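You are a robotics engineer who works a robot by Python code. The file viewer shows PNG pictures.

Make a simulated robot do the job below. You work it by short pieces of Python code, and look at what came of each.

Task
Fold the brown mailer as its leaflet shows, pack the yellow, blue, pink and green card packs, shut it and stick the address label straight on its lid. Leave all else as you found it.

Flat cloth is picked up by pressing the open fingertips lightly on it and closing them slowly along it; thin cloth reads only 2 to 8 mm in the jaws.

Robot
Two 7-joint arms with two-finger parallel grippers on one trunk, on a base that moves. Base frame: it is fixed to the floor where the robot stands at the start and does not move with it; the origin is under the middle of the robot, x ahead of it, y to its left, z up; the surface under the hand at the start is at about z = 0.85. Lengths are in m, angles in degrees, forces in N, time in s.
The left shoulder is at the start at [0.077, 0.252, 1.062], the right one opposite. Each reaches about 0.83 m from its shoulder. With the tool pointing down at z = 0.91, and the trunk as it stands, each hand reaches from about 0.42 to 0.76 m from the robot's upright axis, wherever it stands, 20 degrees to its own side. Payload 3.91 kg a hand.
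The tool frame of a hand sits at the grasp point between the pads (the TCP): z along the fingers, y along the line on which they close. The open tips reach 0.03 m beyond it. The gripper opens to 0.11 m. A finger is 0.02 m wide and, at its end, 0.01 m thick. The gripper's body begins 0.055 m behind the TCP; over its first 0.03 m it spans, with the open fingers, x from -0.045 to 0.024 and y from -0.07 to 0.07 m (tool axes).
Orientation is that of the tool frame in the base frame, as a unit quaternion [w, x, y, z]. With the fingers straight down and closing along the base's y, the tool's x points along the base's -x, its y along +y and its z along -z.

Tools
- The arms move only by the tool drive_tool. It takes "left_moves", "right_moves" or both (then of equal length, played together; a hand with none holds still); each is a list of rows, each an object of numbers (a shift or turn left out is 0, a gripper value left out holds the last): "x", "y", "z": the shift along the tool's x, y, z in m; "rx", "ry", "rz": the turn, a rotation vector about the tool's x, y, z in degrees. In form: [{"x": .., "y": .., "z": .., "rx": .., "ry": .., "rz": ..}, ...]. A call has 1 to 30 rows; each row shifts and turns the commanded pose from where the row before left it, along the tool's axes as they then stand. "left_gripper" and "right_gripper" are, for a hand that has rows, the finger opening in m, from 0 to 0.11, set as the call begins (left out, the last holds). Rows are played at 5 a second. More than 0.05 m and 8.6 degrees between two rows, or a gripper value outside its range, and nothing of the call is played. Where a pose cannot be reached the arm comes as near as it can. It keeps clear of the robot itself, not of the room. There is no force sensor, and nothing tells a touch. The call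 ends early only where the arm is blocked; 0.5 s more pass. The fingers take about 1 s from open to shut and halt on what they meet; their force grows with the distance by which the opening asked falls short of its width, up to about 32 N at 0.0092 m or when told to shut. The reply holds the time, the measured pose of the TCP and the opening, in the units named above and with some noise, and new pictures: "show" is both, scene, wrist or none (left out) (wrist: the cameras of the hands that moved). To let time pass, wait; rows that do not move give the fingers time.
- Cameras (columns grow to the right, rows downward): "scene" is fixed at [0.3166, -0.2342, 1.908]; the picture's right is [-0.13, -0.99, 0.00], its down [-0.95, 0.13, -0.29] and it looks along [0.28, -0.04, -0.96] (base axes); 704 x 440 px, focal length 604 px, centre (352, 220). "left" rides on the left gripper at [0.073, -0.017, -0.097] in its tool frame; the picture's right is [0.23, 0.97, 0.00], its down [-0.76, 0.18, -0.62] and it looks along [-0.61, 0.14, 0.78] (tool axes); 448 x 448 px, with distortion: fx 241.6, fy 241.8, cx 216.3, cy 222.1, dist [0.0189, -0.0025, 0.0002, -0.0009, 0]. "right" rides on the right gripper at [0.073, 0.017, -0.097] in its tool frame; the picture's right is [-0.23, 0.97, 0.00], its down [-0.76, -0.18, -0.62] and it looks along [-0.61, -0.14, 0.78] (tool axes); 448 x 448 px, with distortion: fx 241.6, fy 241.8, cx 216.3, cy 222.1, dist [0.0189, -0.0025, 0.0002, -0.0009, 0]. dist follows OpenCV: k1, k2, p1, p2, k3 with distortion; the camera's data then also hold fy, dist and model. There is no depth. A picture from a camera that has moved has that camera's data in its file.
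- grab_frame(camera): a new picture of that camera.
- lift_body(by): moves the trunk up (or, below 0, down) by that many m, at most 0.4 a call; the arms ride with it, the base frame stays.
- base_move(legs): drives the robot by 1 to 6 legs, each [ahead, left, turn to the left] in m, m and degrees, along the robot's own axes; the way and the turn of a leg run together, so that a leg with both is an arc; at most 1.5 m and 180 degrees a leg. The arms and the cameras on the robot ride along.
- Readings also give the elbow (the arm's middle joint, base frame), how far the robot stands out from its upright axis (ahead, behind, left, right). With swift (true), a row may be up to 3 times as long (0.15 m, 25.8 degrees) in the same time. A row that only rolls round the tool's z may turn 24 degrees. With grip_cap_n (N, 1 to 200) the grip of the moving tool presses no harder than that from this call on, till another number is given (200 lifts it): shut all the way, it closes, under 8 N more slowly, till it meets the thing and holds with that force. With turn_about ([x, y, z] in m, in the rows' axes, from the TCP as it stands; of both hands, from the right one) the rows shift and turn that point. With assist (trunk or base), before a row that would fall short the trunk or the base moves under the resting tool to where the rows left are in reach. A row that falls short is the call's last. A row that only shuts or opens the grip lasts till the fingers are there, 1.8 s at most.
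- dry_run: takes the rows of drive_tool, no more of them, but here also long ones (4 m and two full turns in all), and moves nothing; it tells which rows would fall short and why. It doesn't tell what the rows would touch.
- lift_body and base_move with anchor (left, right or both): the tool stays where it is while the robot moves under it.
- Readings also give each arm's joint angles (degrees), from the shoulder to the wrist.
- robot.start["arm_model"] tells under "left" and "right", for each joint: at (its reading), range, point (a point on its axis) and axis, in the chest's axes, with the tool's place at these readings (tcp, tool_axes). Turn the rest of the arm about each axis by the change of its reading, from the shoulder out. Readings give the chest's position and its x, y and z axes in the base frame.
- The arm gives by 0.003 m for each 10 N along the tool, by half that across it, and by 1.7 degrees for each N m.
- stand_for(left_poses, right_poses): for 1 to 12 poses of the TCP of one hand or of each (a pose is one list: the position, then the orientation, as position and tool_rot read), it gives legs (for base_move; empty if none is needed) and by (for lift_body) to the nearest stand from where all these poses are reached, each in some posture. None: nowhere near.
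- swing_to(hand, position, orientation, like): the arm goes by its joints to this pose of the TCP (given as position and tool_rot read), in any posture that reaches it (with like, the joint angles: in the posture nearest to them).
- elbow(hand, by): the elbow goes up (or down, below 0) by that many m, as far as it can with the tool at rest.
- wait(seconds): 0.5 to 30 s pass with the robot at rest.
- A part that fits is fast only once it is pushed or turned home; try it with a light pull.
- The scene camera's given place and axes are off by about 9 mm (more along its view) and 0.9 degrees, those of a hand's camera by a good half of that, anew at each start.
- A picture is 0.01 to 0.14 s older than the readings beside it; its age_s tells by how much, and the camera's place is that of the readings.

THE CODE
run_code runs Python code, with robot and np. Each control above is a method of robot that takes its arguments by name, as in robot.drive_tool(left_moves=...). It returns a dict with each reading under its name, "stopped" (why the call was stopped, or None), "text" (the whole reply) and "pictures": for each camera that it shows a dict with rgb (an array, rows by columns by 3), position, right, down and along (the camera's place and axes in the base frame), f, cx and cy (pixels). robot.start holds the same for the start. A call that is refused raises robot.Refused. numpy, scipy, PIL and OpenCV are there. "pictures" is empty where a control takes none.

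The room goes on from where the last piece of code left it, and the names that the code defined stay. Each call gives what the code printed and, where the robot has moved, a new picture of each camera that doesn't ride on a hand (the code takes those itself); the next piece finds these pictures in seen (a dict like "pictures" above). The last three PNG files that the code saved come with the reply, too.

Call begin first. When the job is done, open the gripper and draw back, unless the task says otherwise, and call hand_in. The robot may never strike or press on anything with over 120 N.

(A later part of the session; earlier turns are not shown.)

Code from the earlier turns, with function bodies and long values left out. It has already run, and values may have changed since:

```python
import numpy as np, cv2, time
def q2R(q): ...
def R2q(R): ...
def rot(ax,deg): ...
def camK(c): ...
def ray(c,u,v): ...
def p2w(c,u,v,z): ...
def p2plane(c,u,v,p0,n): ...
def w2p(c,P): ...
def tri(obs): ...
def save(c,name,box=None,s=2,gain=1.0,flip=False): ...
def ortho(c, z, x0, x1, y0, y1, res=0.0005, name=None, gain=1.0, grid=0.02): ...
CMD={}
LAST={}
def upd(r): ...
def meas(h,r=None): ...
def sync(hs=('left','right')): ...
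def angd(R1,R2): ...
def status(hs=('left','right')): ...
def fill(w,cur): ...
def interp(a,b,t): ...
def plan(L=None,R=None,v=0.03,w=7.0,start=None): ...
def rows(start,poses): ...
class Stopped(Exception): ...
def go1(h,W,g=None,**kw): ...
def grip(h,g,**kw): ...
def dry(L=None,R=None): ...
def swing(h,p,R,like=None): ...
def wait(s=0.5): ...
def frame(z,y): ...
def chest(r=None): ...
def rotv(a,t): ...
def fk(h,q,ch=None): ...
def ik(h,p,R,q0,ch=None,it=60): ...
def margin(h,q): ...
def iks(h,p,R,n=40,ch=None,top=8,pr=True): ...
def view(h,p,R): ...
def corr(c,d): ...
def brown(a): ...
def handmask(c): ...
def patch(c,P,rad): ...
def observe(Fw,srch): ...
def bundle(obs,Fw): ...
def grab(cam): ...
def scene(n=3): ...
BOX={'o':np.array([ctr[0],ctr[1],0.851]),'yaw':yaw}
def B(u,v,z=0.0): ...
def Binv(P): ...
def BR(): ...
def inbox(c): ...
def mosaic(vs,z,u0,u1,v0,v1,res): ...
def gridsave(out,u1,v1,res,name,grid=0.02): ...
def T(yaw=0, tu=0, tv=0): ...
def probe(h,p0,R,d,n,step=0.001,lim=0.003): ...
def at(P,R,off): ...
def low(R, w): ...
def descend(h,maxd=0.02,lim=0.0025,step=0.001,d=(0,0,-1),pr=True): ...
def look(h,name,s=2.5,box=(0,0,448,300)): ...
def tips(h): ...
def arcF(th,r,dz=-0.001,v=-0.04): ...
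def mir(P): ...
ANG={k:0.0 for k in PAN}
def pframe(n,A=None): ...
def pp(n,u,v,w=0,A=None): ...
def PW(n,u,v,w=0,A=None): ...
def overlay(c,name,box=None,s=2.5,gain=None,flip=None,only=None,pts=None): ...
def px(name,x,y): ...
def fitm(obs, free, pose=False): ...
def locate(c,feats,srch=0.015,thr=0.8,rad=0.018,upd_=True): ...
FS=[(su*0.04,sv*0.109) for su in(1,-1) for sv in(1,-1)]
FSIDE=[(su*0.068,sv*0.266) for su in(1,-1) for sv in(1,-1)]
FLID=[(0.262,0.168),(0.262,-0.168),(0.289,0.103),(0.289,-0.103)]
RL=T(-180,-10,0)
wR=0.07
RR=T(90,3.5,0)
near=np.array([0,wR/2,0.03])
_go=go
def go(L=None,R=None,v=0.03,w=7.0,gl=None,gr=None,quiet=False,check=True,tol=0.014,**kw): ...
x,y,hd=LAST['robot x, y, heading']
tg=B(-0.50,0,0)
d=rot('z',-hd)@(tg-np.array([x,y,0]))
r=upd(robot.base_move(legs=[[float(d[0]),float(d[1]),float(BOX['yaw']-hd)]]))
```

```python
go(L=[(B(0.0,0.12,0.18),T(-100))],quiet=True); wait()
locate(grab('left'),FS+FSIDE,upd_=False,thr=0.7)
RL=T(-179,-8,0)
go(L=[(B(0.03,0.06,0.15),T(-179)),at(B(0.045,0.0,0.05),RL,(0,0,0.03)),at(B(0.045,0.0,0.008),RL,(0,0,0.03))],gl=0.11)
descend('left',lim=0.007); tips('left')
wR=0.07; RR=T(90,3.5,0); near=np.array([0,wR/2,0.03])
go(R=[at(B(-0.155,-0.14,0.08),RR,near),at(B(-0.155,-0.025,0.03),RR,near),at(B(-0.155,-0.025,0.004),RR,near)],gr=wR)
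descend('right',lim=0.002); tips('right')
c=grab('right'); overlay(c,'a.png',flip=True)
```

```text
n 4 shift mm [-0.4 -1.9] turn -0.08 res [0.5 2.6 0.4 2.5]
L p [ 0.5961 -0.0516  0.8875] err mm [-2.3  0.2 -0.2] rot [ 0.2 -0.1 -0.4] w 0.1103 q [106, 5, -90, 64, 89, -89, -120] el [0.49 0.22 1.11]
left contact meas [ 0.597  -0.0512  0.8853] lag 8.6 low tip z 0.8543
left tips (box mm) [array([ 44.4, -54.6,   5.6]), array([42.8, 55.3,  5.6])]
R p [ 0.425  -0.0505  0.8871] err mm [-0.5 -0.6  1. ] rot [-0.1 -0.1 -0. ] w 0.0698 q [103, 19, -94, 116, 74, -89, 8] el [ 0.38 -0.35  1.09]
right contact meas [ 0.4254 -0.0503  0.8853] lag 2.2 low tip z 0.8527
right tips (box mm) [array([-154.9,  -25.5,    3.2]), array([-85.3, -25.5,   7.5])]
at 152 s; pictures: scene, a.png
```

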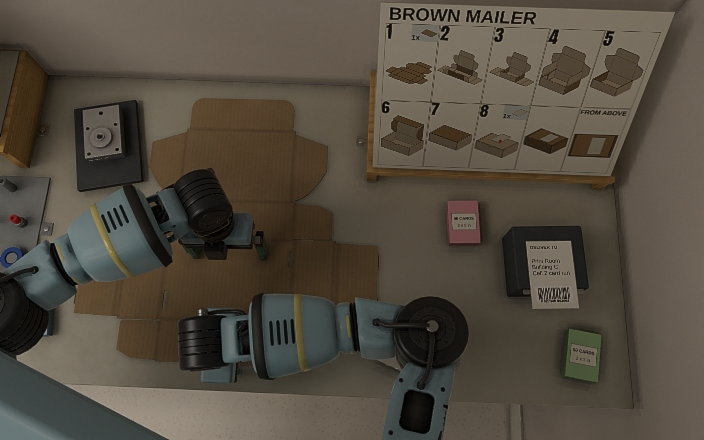

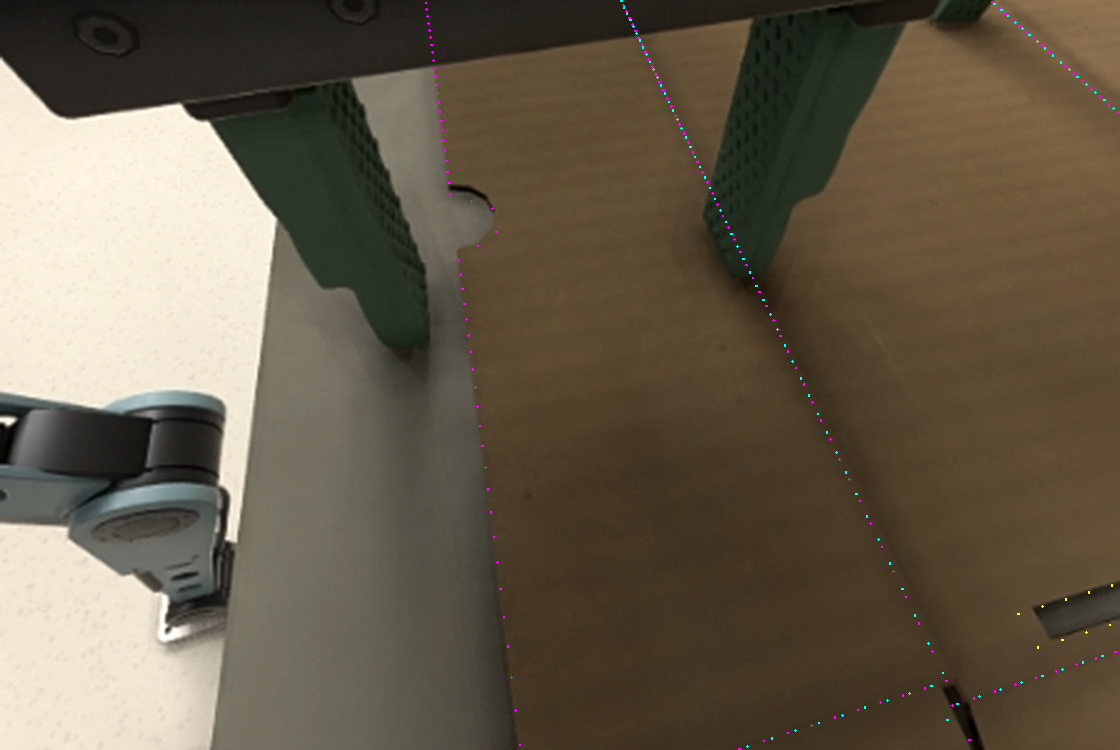

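```python
go(R=[at(B(-0.153,-0.025,-0.003),RR,near)],v=0.003); tips('right')
W=[at(B(-0.149,-0.025,-0.0015),RR,near),at(B(-0.146,-0.025,-0.0015),RR,near),at(B(-0.143,-0.025,-0.0015),RR,near)]
W+=[at(arcF(t,r,-0.0015,-0.025),RR,near) for t,r in ((2,.068),(4,.0675),(7,.067),(10,.0665),(14,.066),(18,.066),(22,.066),(25,.066))]
go(R=W); tips('right'); tips('left')
c=grab('right'); overlay(c,'a.png',flip=True)
```

```text
R p [ 0.4268 -0.0508  0.8814] err mm [-0.7 -0.6  2.3] rot [-0.   0.3  0.2] w 0.0708 q [103, 18, -94, 115, 74, -89, 7] el [ 0.38 -0.35  1.09]
right tips (box mm) [array([-154.1,  -25.9,   -0.6]), array([-83.5, -25.6,   3.5])]
R p [ 0.4423 -0.0526  0.9072] err mm [-4.2  0.6 -1.3] rot [-0.1  1.   0.4] w 0.072 q [106, 19, -92, 113, 78, -90, 4] el [ 0.38 -0.35  1.11]
right tips (box mm) [array([-139.6,  -25.4,   25.6]), array([-67.6, -25. ,  28.8])]
left tips (box mm) [array([ 47.3, -55.2,   5. ]), array([45.7, 54.6,  4.9])]
at 155 s; pictures: scene, a.png
```

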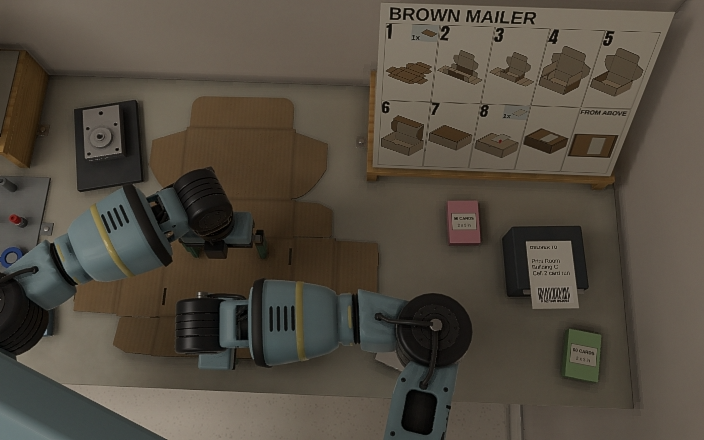

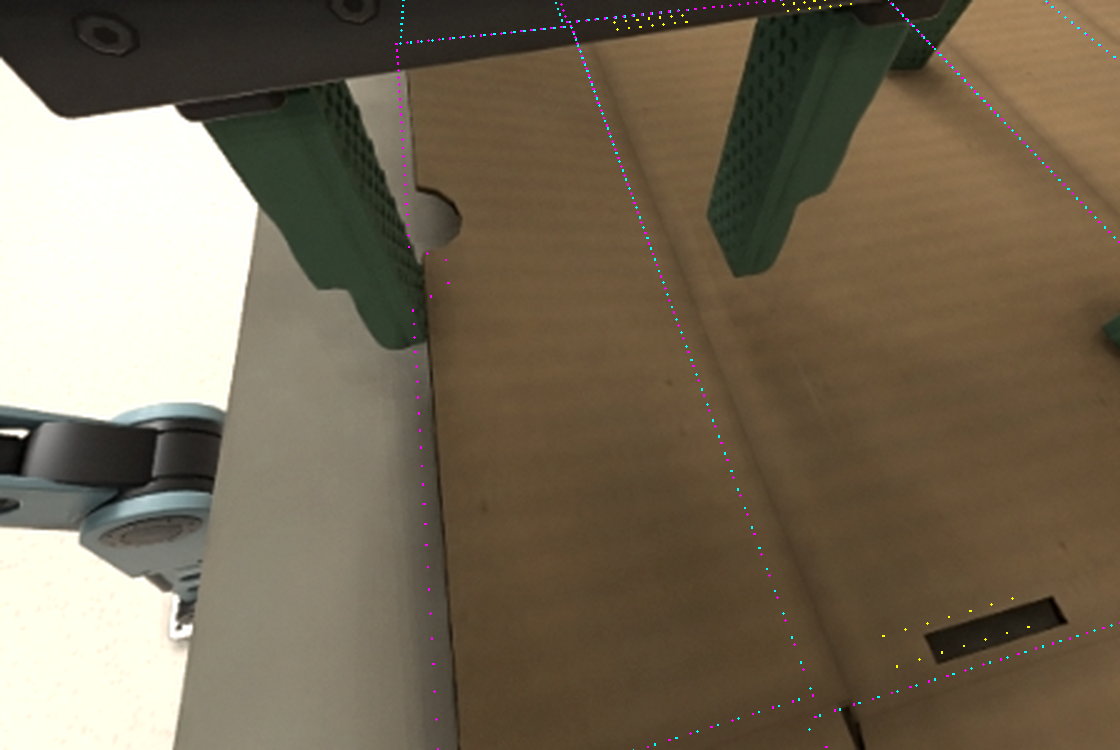

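```python
W=[at(arcF(t,r,-0.0015,-0.025),RR,near) for t,r in ((29,.0655),(33,.065),(37,.0645),(41,.064),(45,.0635),(50,.063))]
go(R=W); tips('right'); tips('left')
c=grab('right'); ANG['F']=45; overlay(c,'a.png',flip=True)
c=grab('left'); overlay(c,'b.png',flip=True)
```

```text
R p [ 0.467  -0.0569  0.9279] err mm [ 1.4 -0.7 -0.9] rot [ 0.  -0.2  0. ] w 0.07 q [108, 18, -90, 110, 80, -91, 1] el [ 0.38 -0.35  1.12]
right tips (box mm) [array([-112.9,  -25.5,   45.7]), array([-43. , -25.4,  50.2])]
left tips (box mm) [array([ 46.9, -55.1,   4.4]), array([45.2, 54.7,  4.5])]
at 157 s; pictures: scene, a.png, b.png
```

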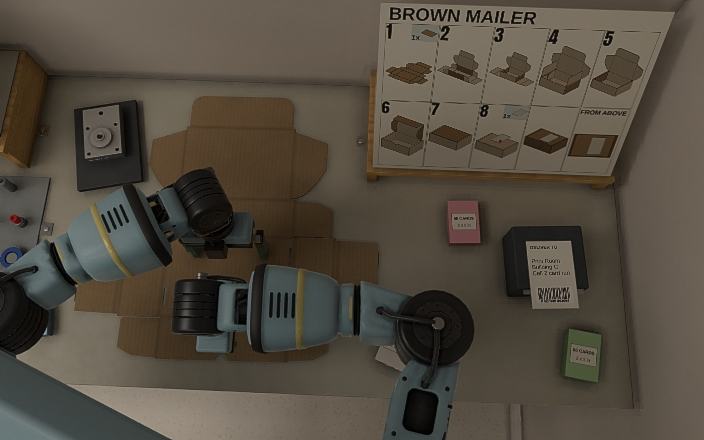

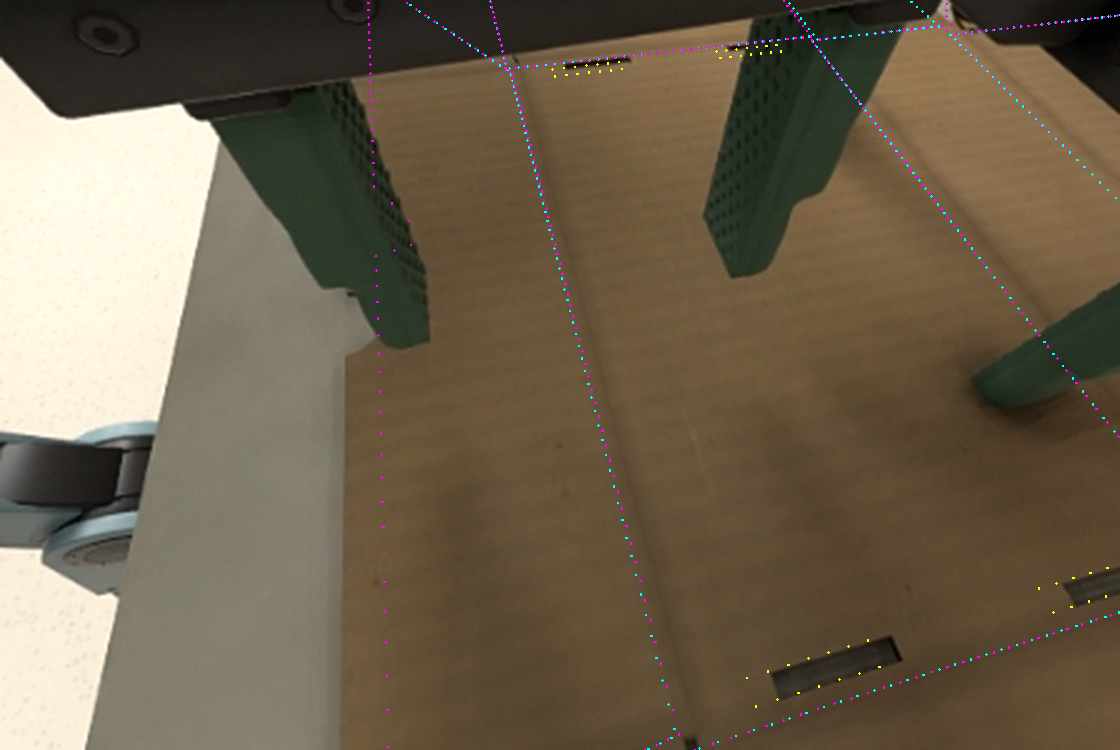

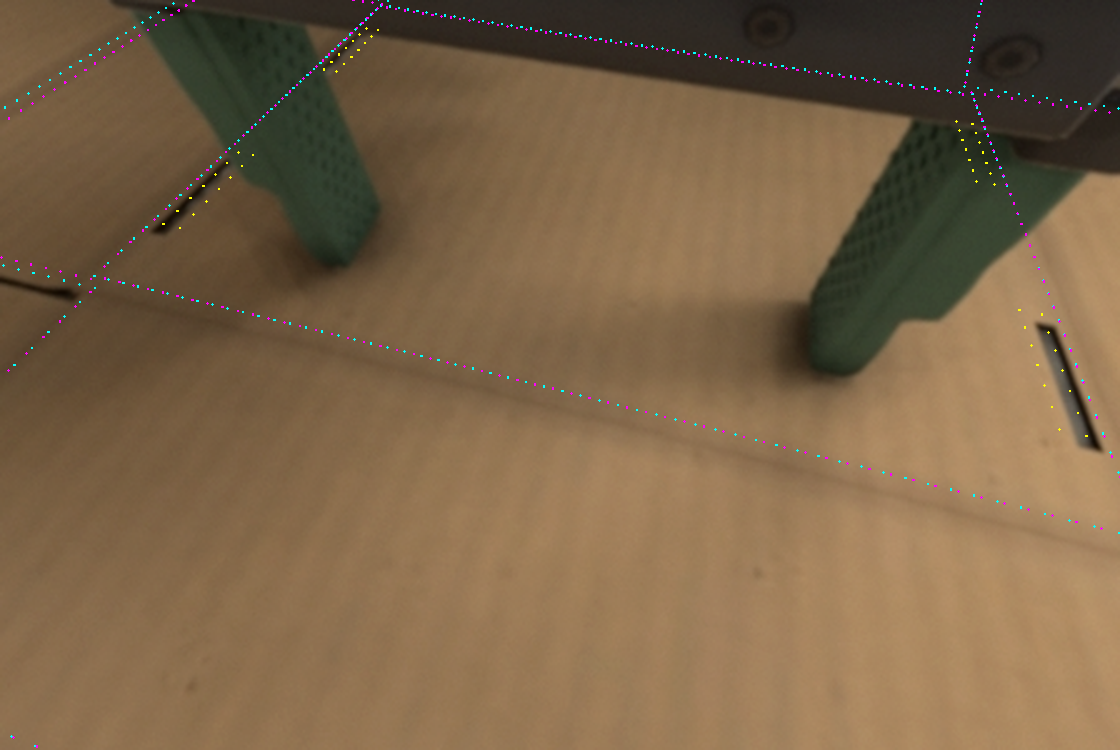

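```python
ANG['F']=0
go(R=[at(B(-0.14,-0.06,0.08),RR,near),at(B(-0.13,-0.25,0.14),RR,near)],quiet=True)
go(L=[(CMD['left'][0]+[0,0,0.03],None),(B(0.02,0.22,0.16),T(-179))],quiet=True)
s=scene(); locate(s,FS+FSIDE+FLID); overlay(s,'a.png',s=3)
def RF(ph): return T(90,ph,0)
dry(R=[at(B(-0.155,-0.025,0.004),RF(3.5),near),at(B(-0.14,-0.025,0.02),RF(25),near),at(B(-0.14,-0.025,0.02),RF(40),near),at(B(-0.12,-0.025,0.01),RF(50),near)])
```

```text
n 11 shift mm [ 3.4 -0.5] turn 0.41 res [ 1.4  0.4  1.4  0.9 10.   0.3  2.7  2.3  1.4  1.7  1.1]
every row is in reach
at 161 s; pictures: scene, a.png
```

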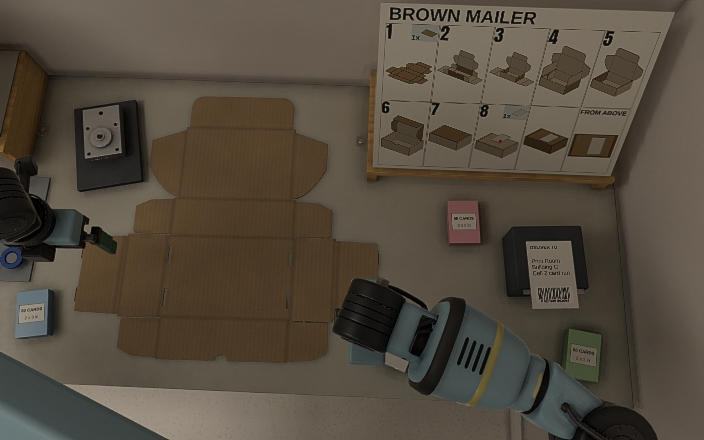

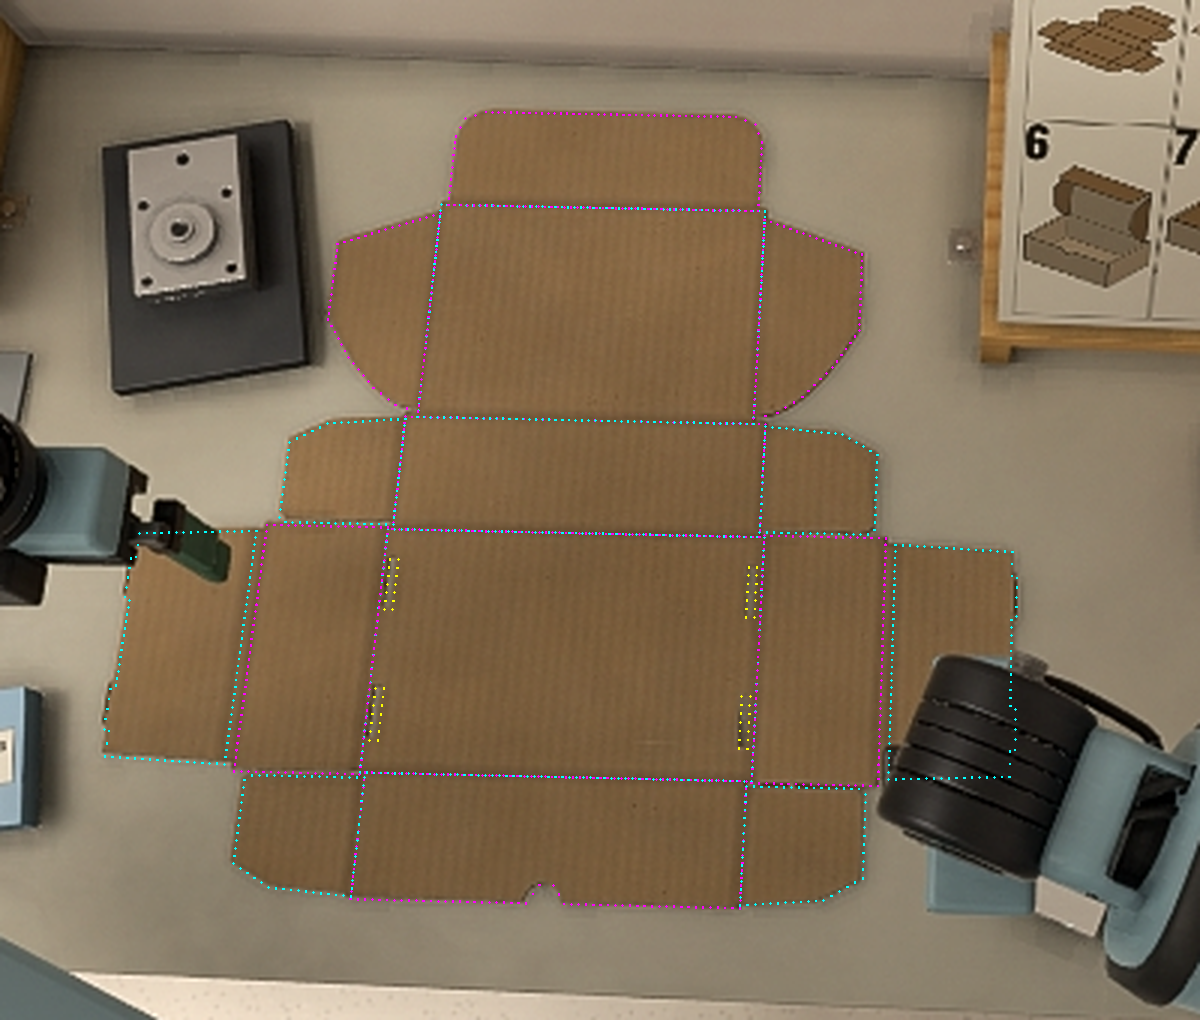

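```python
locate(s,FS+FSIDE[1:]+FLID)
go(R=[(B(-0.12,-0.14,0.14),T(0,20,0)),(B(-0.11,-0.08,0.05),T(0,35,0))],gr=0.11); wait()
c=grab('right'); overlay(c,'a.png',flip=True,s=3)
```

```text
n 10 shift mm [0.9 0.2] turn -0.32 res [0.  0.2 0.1 0.2 0.2 0.1 0.4 0.3 0.1 0.3]
R p [ 0.4318 -0.1058  0.9007] err mm [-1.2  1.4  0.7] rot [ 0.1 -0.   0.1] w 0.1102 q [101, 27, -100, 135, 37, -99, 108] el [ 0.35 -0.4   1.08]
at 167 s; pictures: scene, a.png
```

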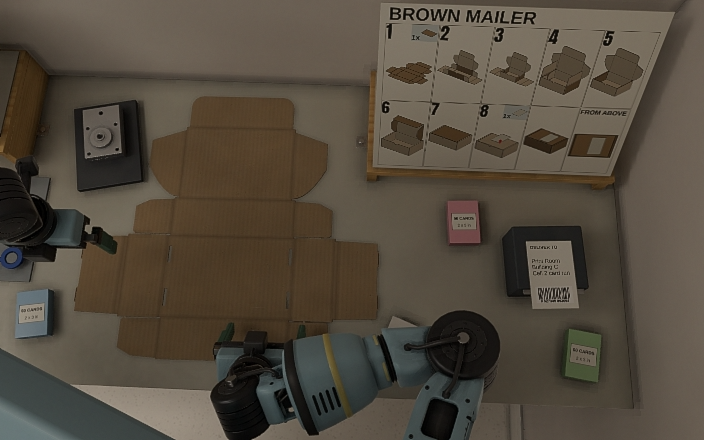

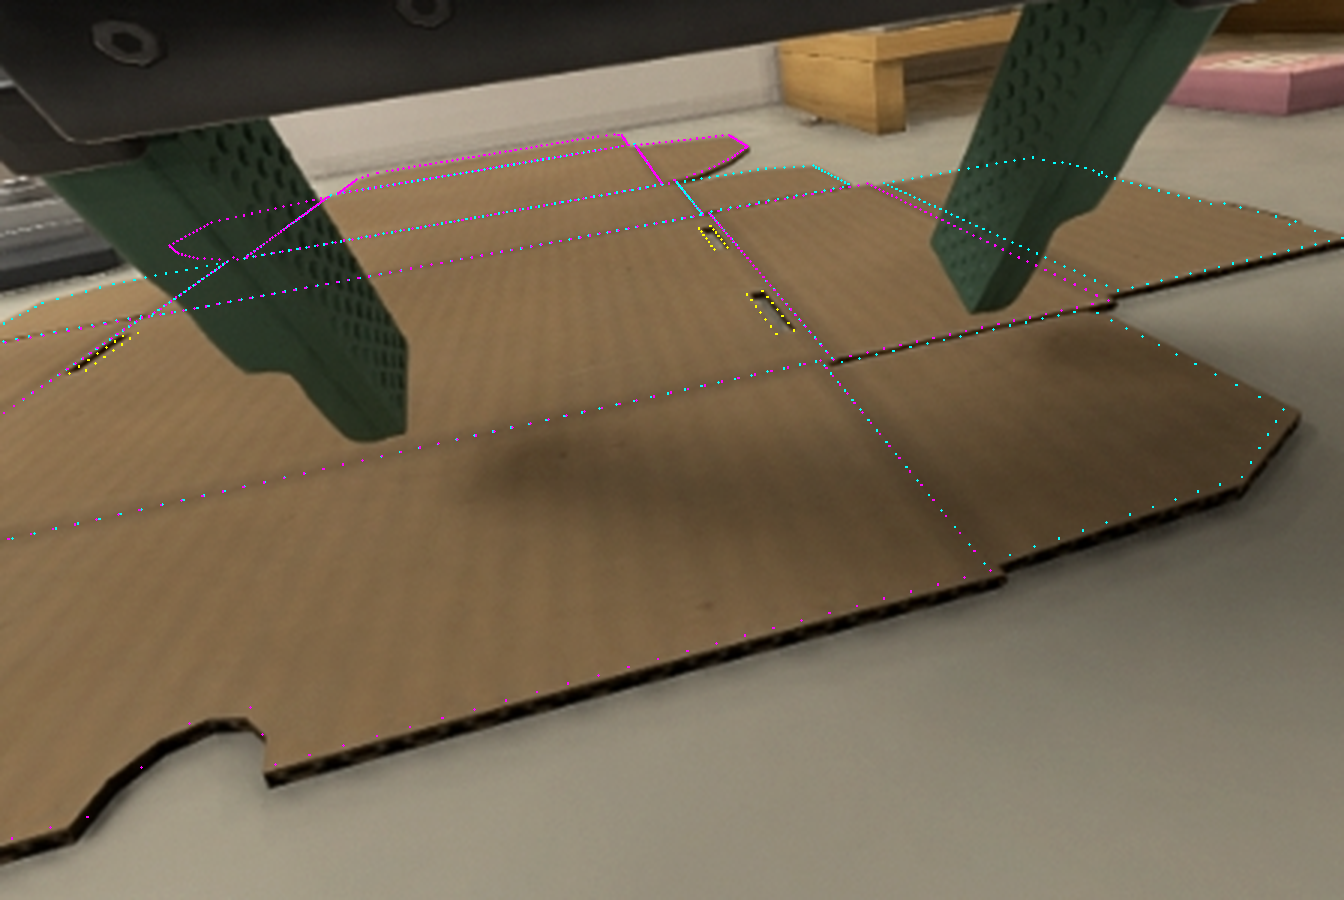

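```python
go(R=[(B(-0.12,-0.16,0.14),T(0,20,0)),(B(-0.12,-0.16,0.12),RF(3.5))],gr=wR,quiet=True)
RL=T(-179,-10,0)
go(L=[(B(0.02,0.06,0.15),T(-179)),at(B(0.012,-0.01,0.05),RL,(0,0,0.03)),at(B(0.012,-0.01,0.008),RL,(0,0,0.03))],gl=0.11,quiet=True)
go(L=[at(B(0.012,-0.01,-0.004),RL,(0,0,0.03))],v=0.003); tips('left')
go(R=[at(B(-0.155,-0.14,0.08),RF(3.5),near),at(B(-0.155,-0.027,0.03),RF(3.5),near),at(B(-0.155,-0.027,0.004),RF(3.5),near)])
go(R=[at(B(-0.153,-0.027,-0.002),RF(3.5),near)],v=0.002); tips('right')
W=[at(B(u,-0.027,-0.0015),RF(3.5),near) for u in(-0.149,-0.146,-0.143)]
W+=[at(arcF(t,r,-0.0015,-0.027),RF(ph),near) for t,r,ph in ((2,.068,3.5),(4,.0675,6),(6,.067,11),(8,.067,17),(10,.0665,23),(12,.066,29),(14,.0655,35),(16,.065,40),(18,.064,45))]
go(R=W); tips('right'); tips('left')
ANG['F']=18
c=grab('right'); overlay(c,'a.png',flip=True)
```

```text
L p [ 0.5678 -0.0581  0.8841] err mm [-1.7 -0.5  8.6] rot [-0.1 -0.3 -0.3] w 0.1096 q [104, 6, -90, 69, 90, -90, -116] el [0.48 0.22 1.1 ]
left tips (box mm) [array([ 11.2, -65.5,   4.4]), array([ 9.9, 44.1,  4.6])]
R p [ 0.4311 -0.052   0.8876] err mm [1.6 1.  1.5] rot [-0.1 -0.1 -0.1] w 0.0701 q [105, 19, -95, 115, 75, -87, 7] el [ 0.38 -0.35  1.1 ]
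R p [ 0.4307 -0.054   0.883 ] err mm [-0.7 -0.7  2.9] rot [-0.1  0.  -0.1] w 0.0701 q [105, 19, -96, 115, 74, -86, 7] el [ 0.38 -0.36  1.1 ]
right tips (box mm) [array([-153.7,  -27.9,    0.9]), array([-83.7, -27.9,   5.2])]
R p [ 0.4204 -0.053   0.9153] err mm [ 0.3 -1.5  1.1] rot [ 0.2 -0.2  0.2] w 0.0701 q [110, 10, -110, 134, 35, -105, 34] el [ 0.4  -0.31  1.12]
right tips (box mm) [array([-134.3,  -28.2,   19.3]), array([-84.8, -28.3,  69. ])]
left tips (box mm) [array([ 12.2, -65.7,   5.3]), array([10.7, 44. ,  5.1])]
at 181 s; pictures: scene, a.png
```

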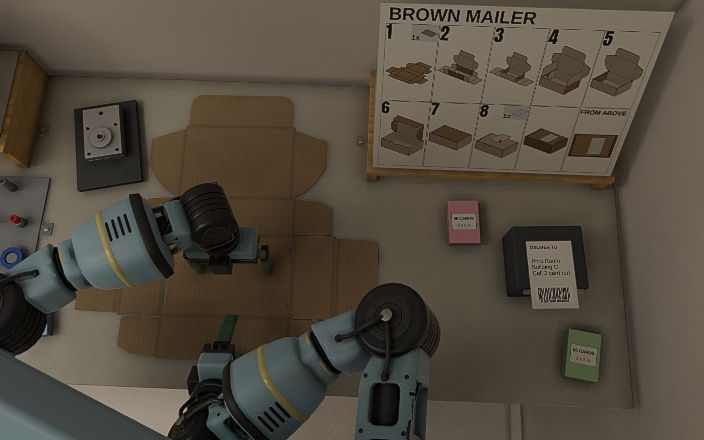

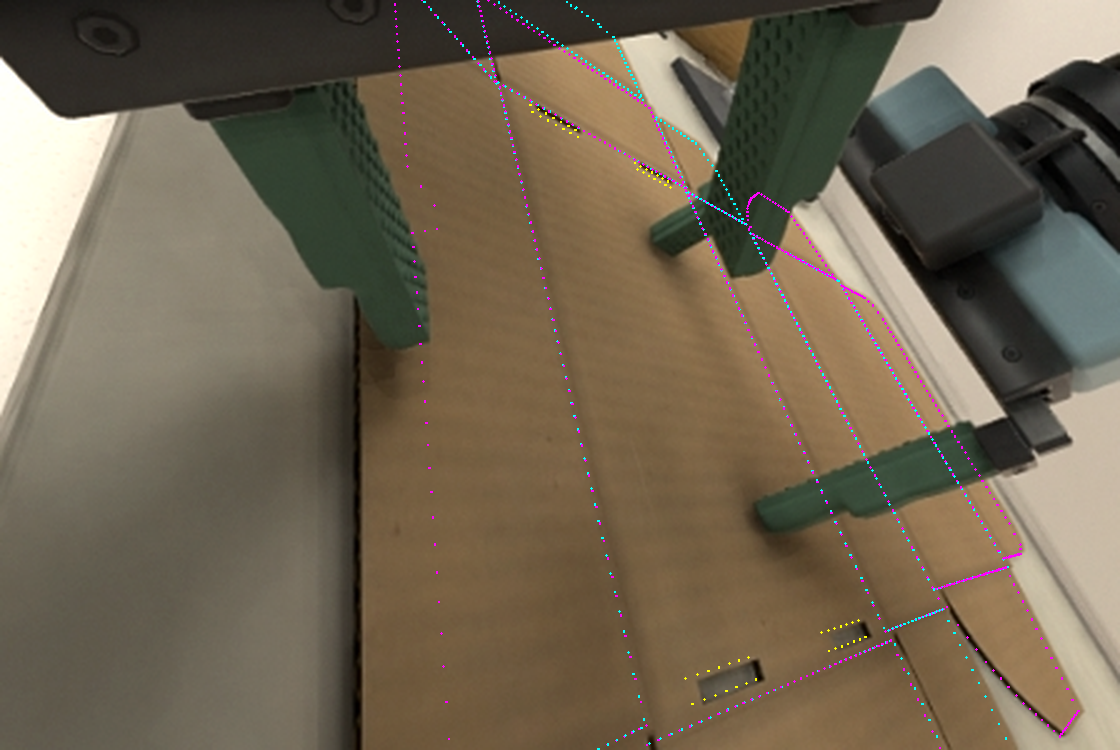

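```python
ANG['F']=0
go(R=[at(B(-0.16,-0.027,0.03),RF(45),near),at(B(-0.16,-0.027,0.02),RF(3.5),near)],quiet=True)
go(L=[at(B(0.012,-0.01,0.012),RL,(0,0,0.03))],quiet=True)
RL=T(-179,-14,0)
go(L=[at(B(0.027,-0.01,0.012),RL,(0,0,0.03))],quiet=True)
s=scene(); locate(s,FS+FSIDE+FLID,thr=0.9)
go(L=[at(B(0.025,-0.01,-0.004),RL,(0,0,0.03))],v=0.004); tips('left')
go(R=[at(B(-0.153,-0.027,0.004),RF(3),near),at(B(-0.153,-0.027,-0.003),RF(3),near)],v=0.004); tips('right')
W=[at(B(u,-0.027,-0.0025),RF(3),near) for u in(-0.149,-0.145,-0.142)]
W+=[at(arcF(t,r,-0.002,-0.027),RF(ph),near) for t,r,ph in ((7,.0665,3),(19,.0655,3),(33,.0635,5),(47,.061,11),(60,.057,18))]
go(R=W); tips('right'); tips('left')
ANG['F']=60
c=grab('right'); overlay(c,'a.png',flip=True)
```

```text
n 8 shift mm [ 2.2 -0.3] turn 0.27 res [0.7 0.9 0.5 1.3 0.6 0.  0.3 0.2]
L p [ 0.5834 -0.0603  0.8839] err mm [-3.2  0.1  8.8] rot [-0.2  0.1 -0.2] w 0.11 q [104, 2, -88, 58, 92, -93, -123] el [0.48 0.2  1.1 ]
left tips (box mm) [array([ 22.3, -65.4,   4.8]), array([21.3, 44.6,  4.8])]
R p [ 0.4339 -0.0553  0.8817] err mm [ 0.  -0.8  2.9] rot [ 0.1  0.1 -0.1] w 0.0701 q [108, 19, -99, 114, 77, -83, 6] el [ 0.38 -0.36  1.12]
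right tips (box mm) [array([-152.9,  -27.7,   -0. ]), array([-82.9, -27.8,   3.5])]
R p [ 0.4727 -0.0593  0.9379] err mm [-1.8  1.3  1.2] rot [0.2 0.6 0.1] w 0.0707 q [115, 19, -98, 117, 70, -86, 10] el [ 0.39 -0.36  1.16]
right tips (box mm) [array([-105.3,  -25.9,   48.7]), array([-37.8, -25.9,  69.8])]
left tips (box mm) [array([ 25.5, -65.4,   5.6]), array([24.5, 44.4,  5.6])]
at 190 s; pictures: scene, a.png
```

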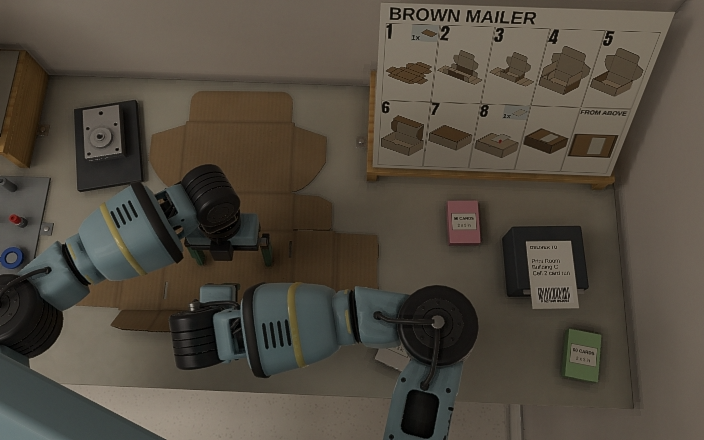

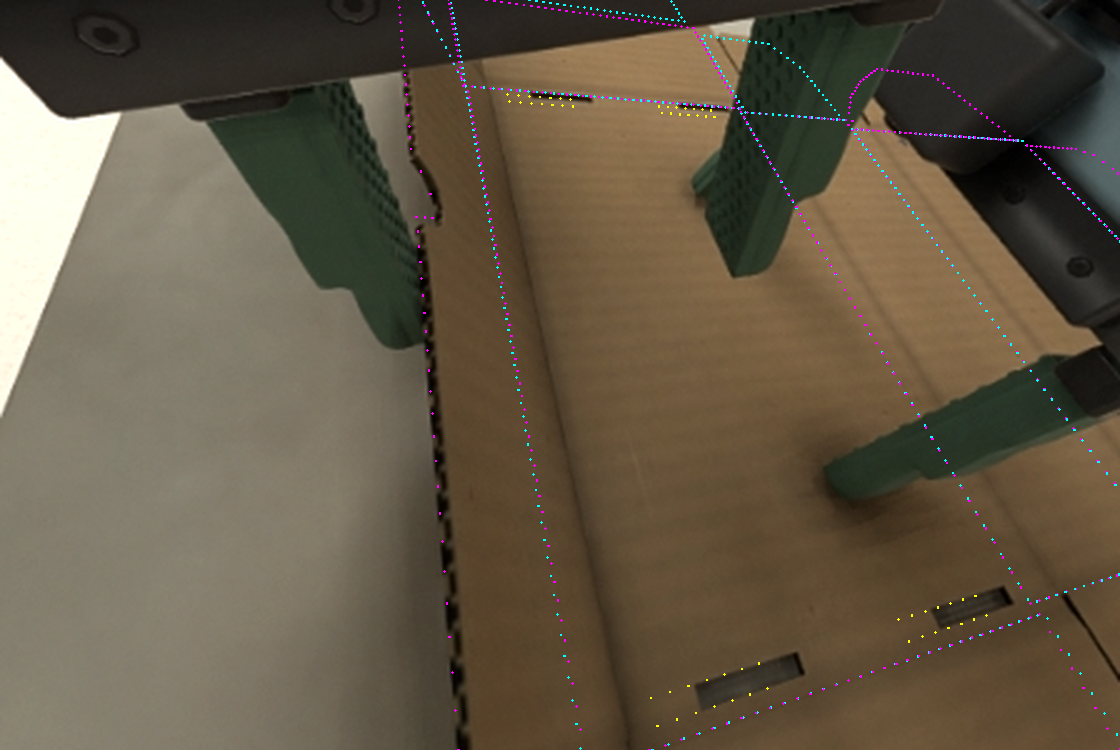

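```python
c=grab('right'); BOX['o']=B(0.010,0,0); locate(c,[(0.04,-0.109),(-0.04,-0.109),(-0.04,0.109)],thr=0.6,rad=0.017,upd_=False)
overlay(c,'b.png',flip=True)
go(R=[at(B(-0.135,-0.027,0.035),RF(18),near),at(B(-0.16,-0.027,0.02),RF(18),near)],v=0.006)
wait(1)
ANG['F']=25
c=grab('right'); overlay(c,'a.png',flip=True)
```

```text
too few 1
R p [ 0.4281 -0.0529  0.9096] err mm [0.5 0.6 0.3] rot [ 0.1  0.  -0.2] w 0.07 q [113, 17, -102, 124, 64, -87, 20] el [ 0.39 -0.35  1.15]
at 194 s; pictures: scene, b.png, a.png
```

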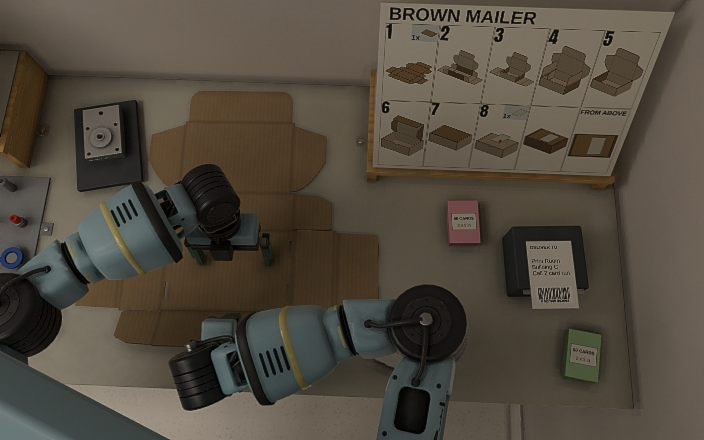

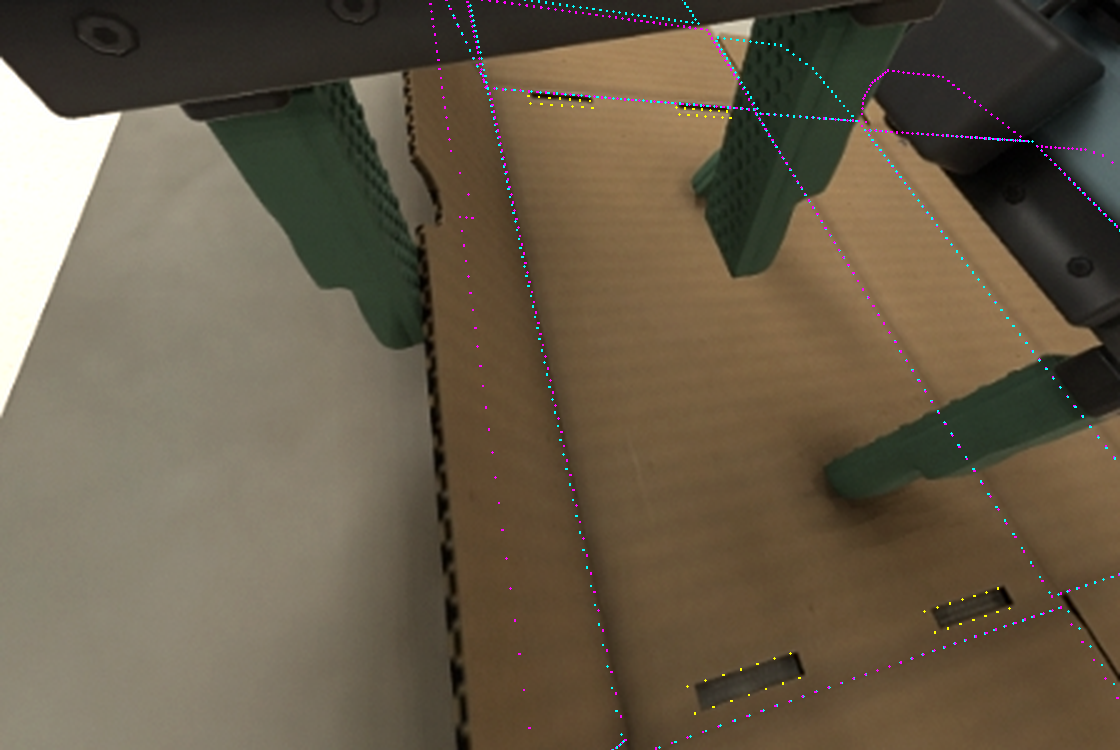

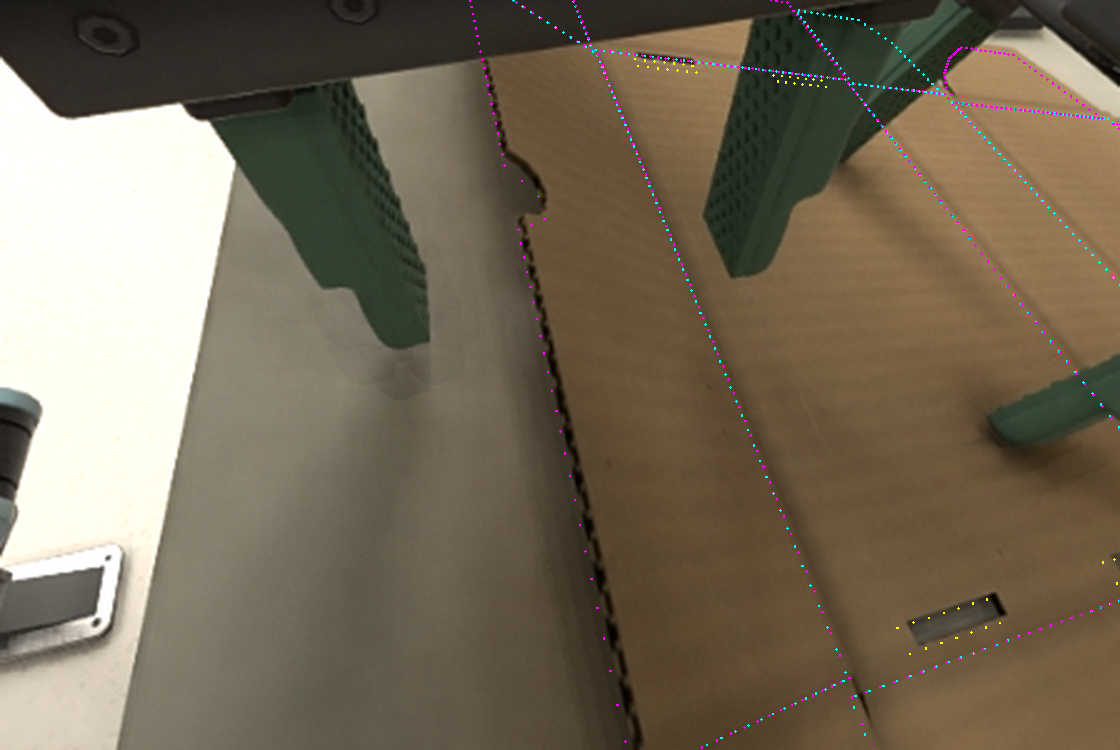

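```python
go(R=[at(B(-0.165,-0.027,0.08),RF(18),near),(B(-0.08,-0.30,0.16),T(90))],quiet=True)
s=scene(); locate(s,FS+FSIDE+FLID,thr=0.9); ANG['F']=27
p,Rr=CMD['left']
go(L=[(p+[0,0,0.004],Rr)],quiet=True)
go(L=[(p+[0,0,0.004]+BR()@np.array([-0.055,0,0]),Rr)],v=0.005)
go(L=[(CMD['left'][0]+[0,0,0.04],None),(B(-0.05,0.26,0.16),T(-179))],quiet=True)
BOX['o']=B(-0.052,0,0)
s=scene(); locate(s,FS+FSIDE+FLID,thr=0.9); overlay(s,'a.png',s=3)
```

```text
n 9 shift mm [0.5 1.1] turn 0.26 res [0.9 1.  1.1 1.3 4.2 0.8 0.4 0.5 0.1]
L p [ 0.5305 -0.0529  0.885 ] err mm [-1.7 -0.4  5.9] rot [-0.3 -0.6 -0.1] w 0.1098 q [104, 8, -90, 76, 93, -91, -110] el [0.48 0.24 1.1 ]
n 12 shift mm [ 7.8 -1.3] turn -0.15 res [0.1 0.1 0.3 0.2 0.1 0.1 0.1 0.1 0.2 0.2 0.1 0.1]
at 202 s; pictures: scene, a.png
```

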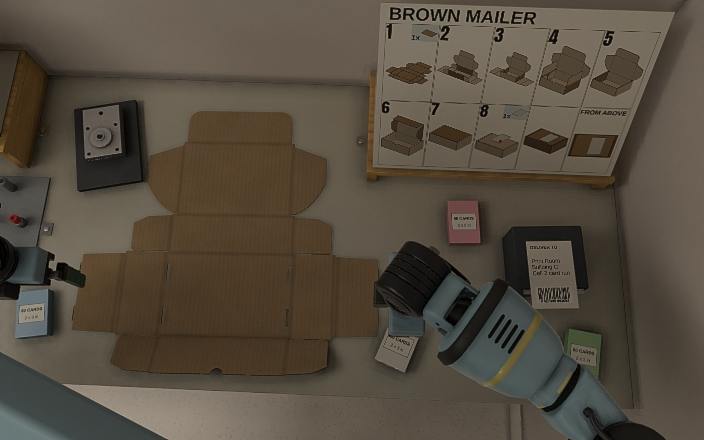

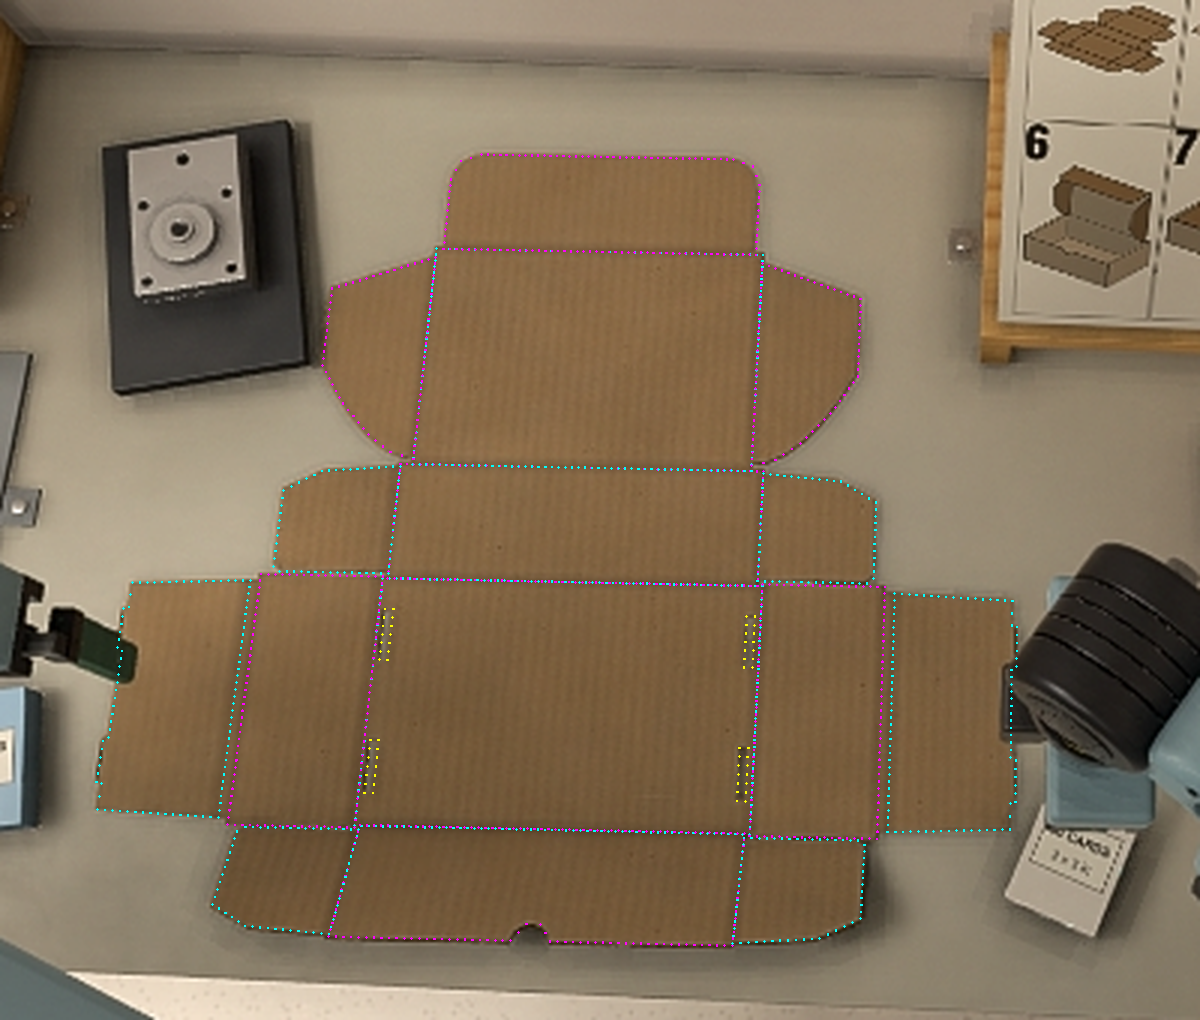

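```python
RL=T(0,25,0); RW=lambda ph,tu=0: T(0,tu,ph)
nearW=np.array([0,-0.035,0.03])
dry(L=[(B(0.0,0.20,0.16),T(-90)),(B(0.1,0.10,0.12),T(0,15,0)),at(B(0.222,0.045,0.0),RL,(0,0,0.03))])
dry(R=[(B(0.1,-0.2,0.12),T(0)),at(B(0.222,-0.175,0.0),RW(3),nearW),at(B(0.222,-0.135,0.05),RW(15),nearW)])
```

```text
every row is in reach
right hand would fall short: row 2, 3 (row 2: the arm is stretched; short by 0.009 m and 0.0 degrees; another posture of the arm reaches the last pose; with assist the robot looks for a place from which the rows are in reach)
at 202 s; pictures: scene
```

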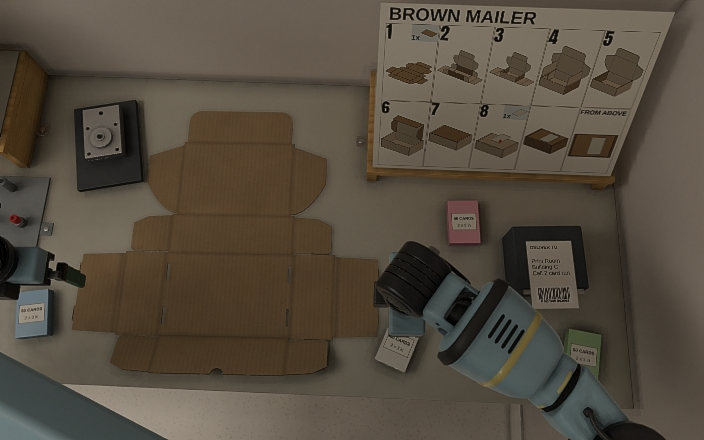

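```python
go(L=[(B(0.03,0.22,0.22),T(-120))],R=[(B(0.05,-0.24,0.22),T(40))],quiet=True)
r=upd(robot.lift_body(by=-0.09)); sync(); status(); print(LAST['chest position'],LAST['robot x, y, heading'])
dry(L=[(B(0.05,0.16,0.14),T(-60)),(B(0.1,0.10,0.12),T(0,15,0)),at(B(0.222,0.045,0.0),RL,(0,0,0.03))])
dry(R=[(B(0.1,-0.2,0.12),T(0)),at(B(0.222,-0.175,0.0),RW(3,2),nearW),at(B(0.222,-0.135,0.05),RW(15,2),nearW)])
print(ik('right',*at(B(0.222,-0.175,0.0),RW(3,2),nearW),LAST['right_joint angles']))
```

```text
L p [0.5838 0.1727 0.9818] err mm [0. 0. 0.] rot [0. 0. 0.] w 0.1099 q [114, 42, -60, 107, 91, -115, -56] el [0.47 0.43 1.04]
R p [ 0.5375 -0.286   0.9804] err mm [0. 0. 0.] rot [0. 0. 0.] w 0.07 q [114, 41, -60, 100, 88, -115, 16] el [ 0.32 -0.47  1.04]
[0.1191, 0.0218, 1.0741] [0.059, 0.0282, -9.2]
every row is in reach
every row is in reach
(array([114.6369,   9.4393, -66.4879,  43.6226,  70.0887, -96.26  ,  30.473 ]), np.float64(4.9420590693795505e-06))
at 207 s; pictures: scene
```

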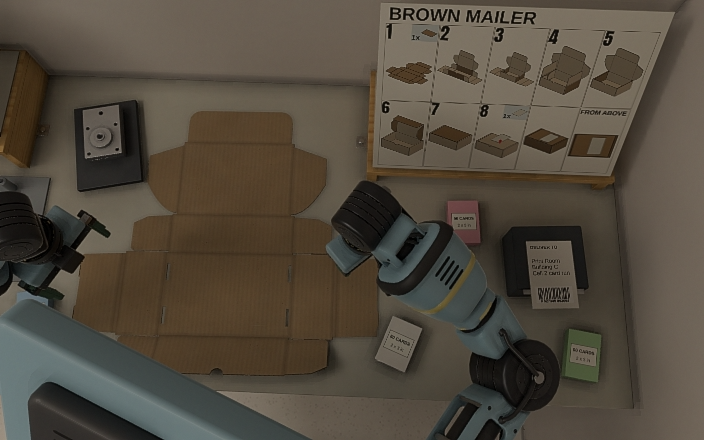

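```python
go(L=[(B(0.05,0.16,0.14),T(-60)),(B(0.12,0.08,0.10),T(0,20,0)),at(B(0.218,0.04,0.04),RL,(0,0,0.03)),at(B(0.218,0.04,0.012),RL,(0,0,0.03))],gl=0.08,quiet=True)
go(L=[at(B(0.224,0.04,-0.002),RL,(0,0,0.03))],v=0.003); tips('left')
go(R=[(B(0.1,-0.18,0.10),T(0)),at(B(0.224,-0.176,0.03),RW(3,0),nearW),at(B(0.224,-0.176,0.005),RW(3,0),nearW)],gr=0.07,quiet=True)
go(R=[at(B(0.224,-0.176,-0.003),RW(3,0),nearW)],v=0.003); tips('right')
c=grab('right'); overlay(c,'a.png',flip=True)
```

```text
L p [ 0.7317 -0.0331  0.8845] err mm [-5.9 -0.4  9.3] rot [ 0.  -0.  -0.1] w 0.0798 q [122, 12, -90, 70, 68, -77, 62] el [0.51 0.25 1.06]
left tips (box mm) [array([218.3,  78.6,   7.3]), array([218.2,  -1.2,   7.3])]
R p [ 0.723  -0.2143  0.8817] err mm [-0.2  0.9  2.9] rot [-0.4 -0.1 -0.1] w 0.0699 q [119, 7, -79, 35, 82, -93, 27] el [ 0.42 -0.29  1.05]
right tips (box mm) [array([ 223.8, -105.5,    3.4]), array([ 223.7, -175.3,    0.1])]
at 217 s; pictures: scene, a.png
```

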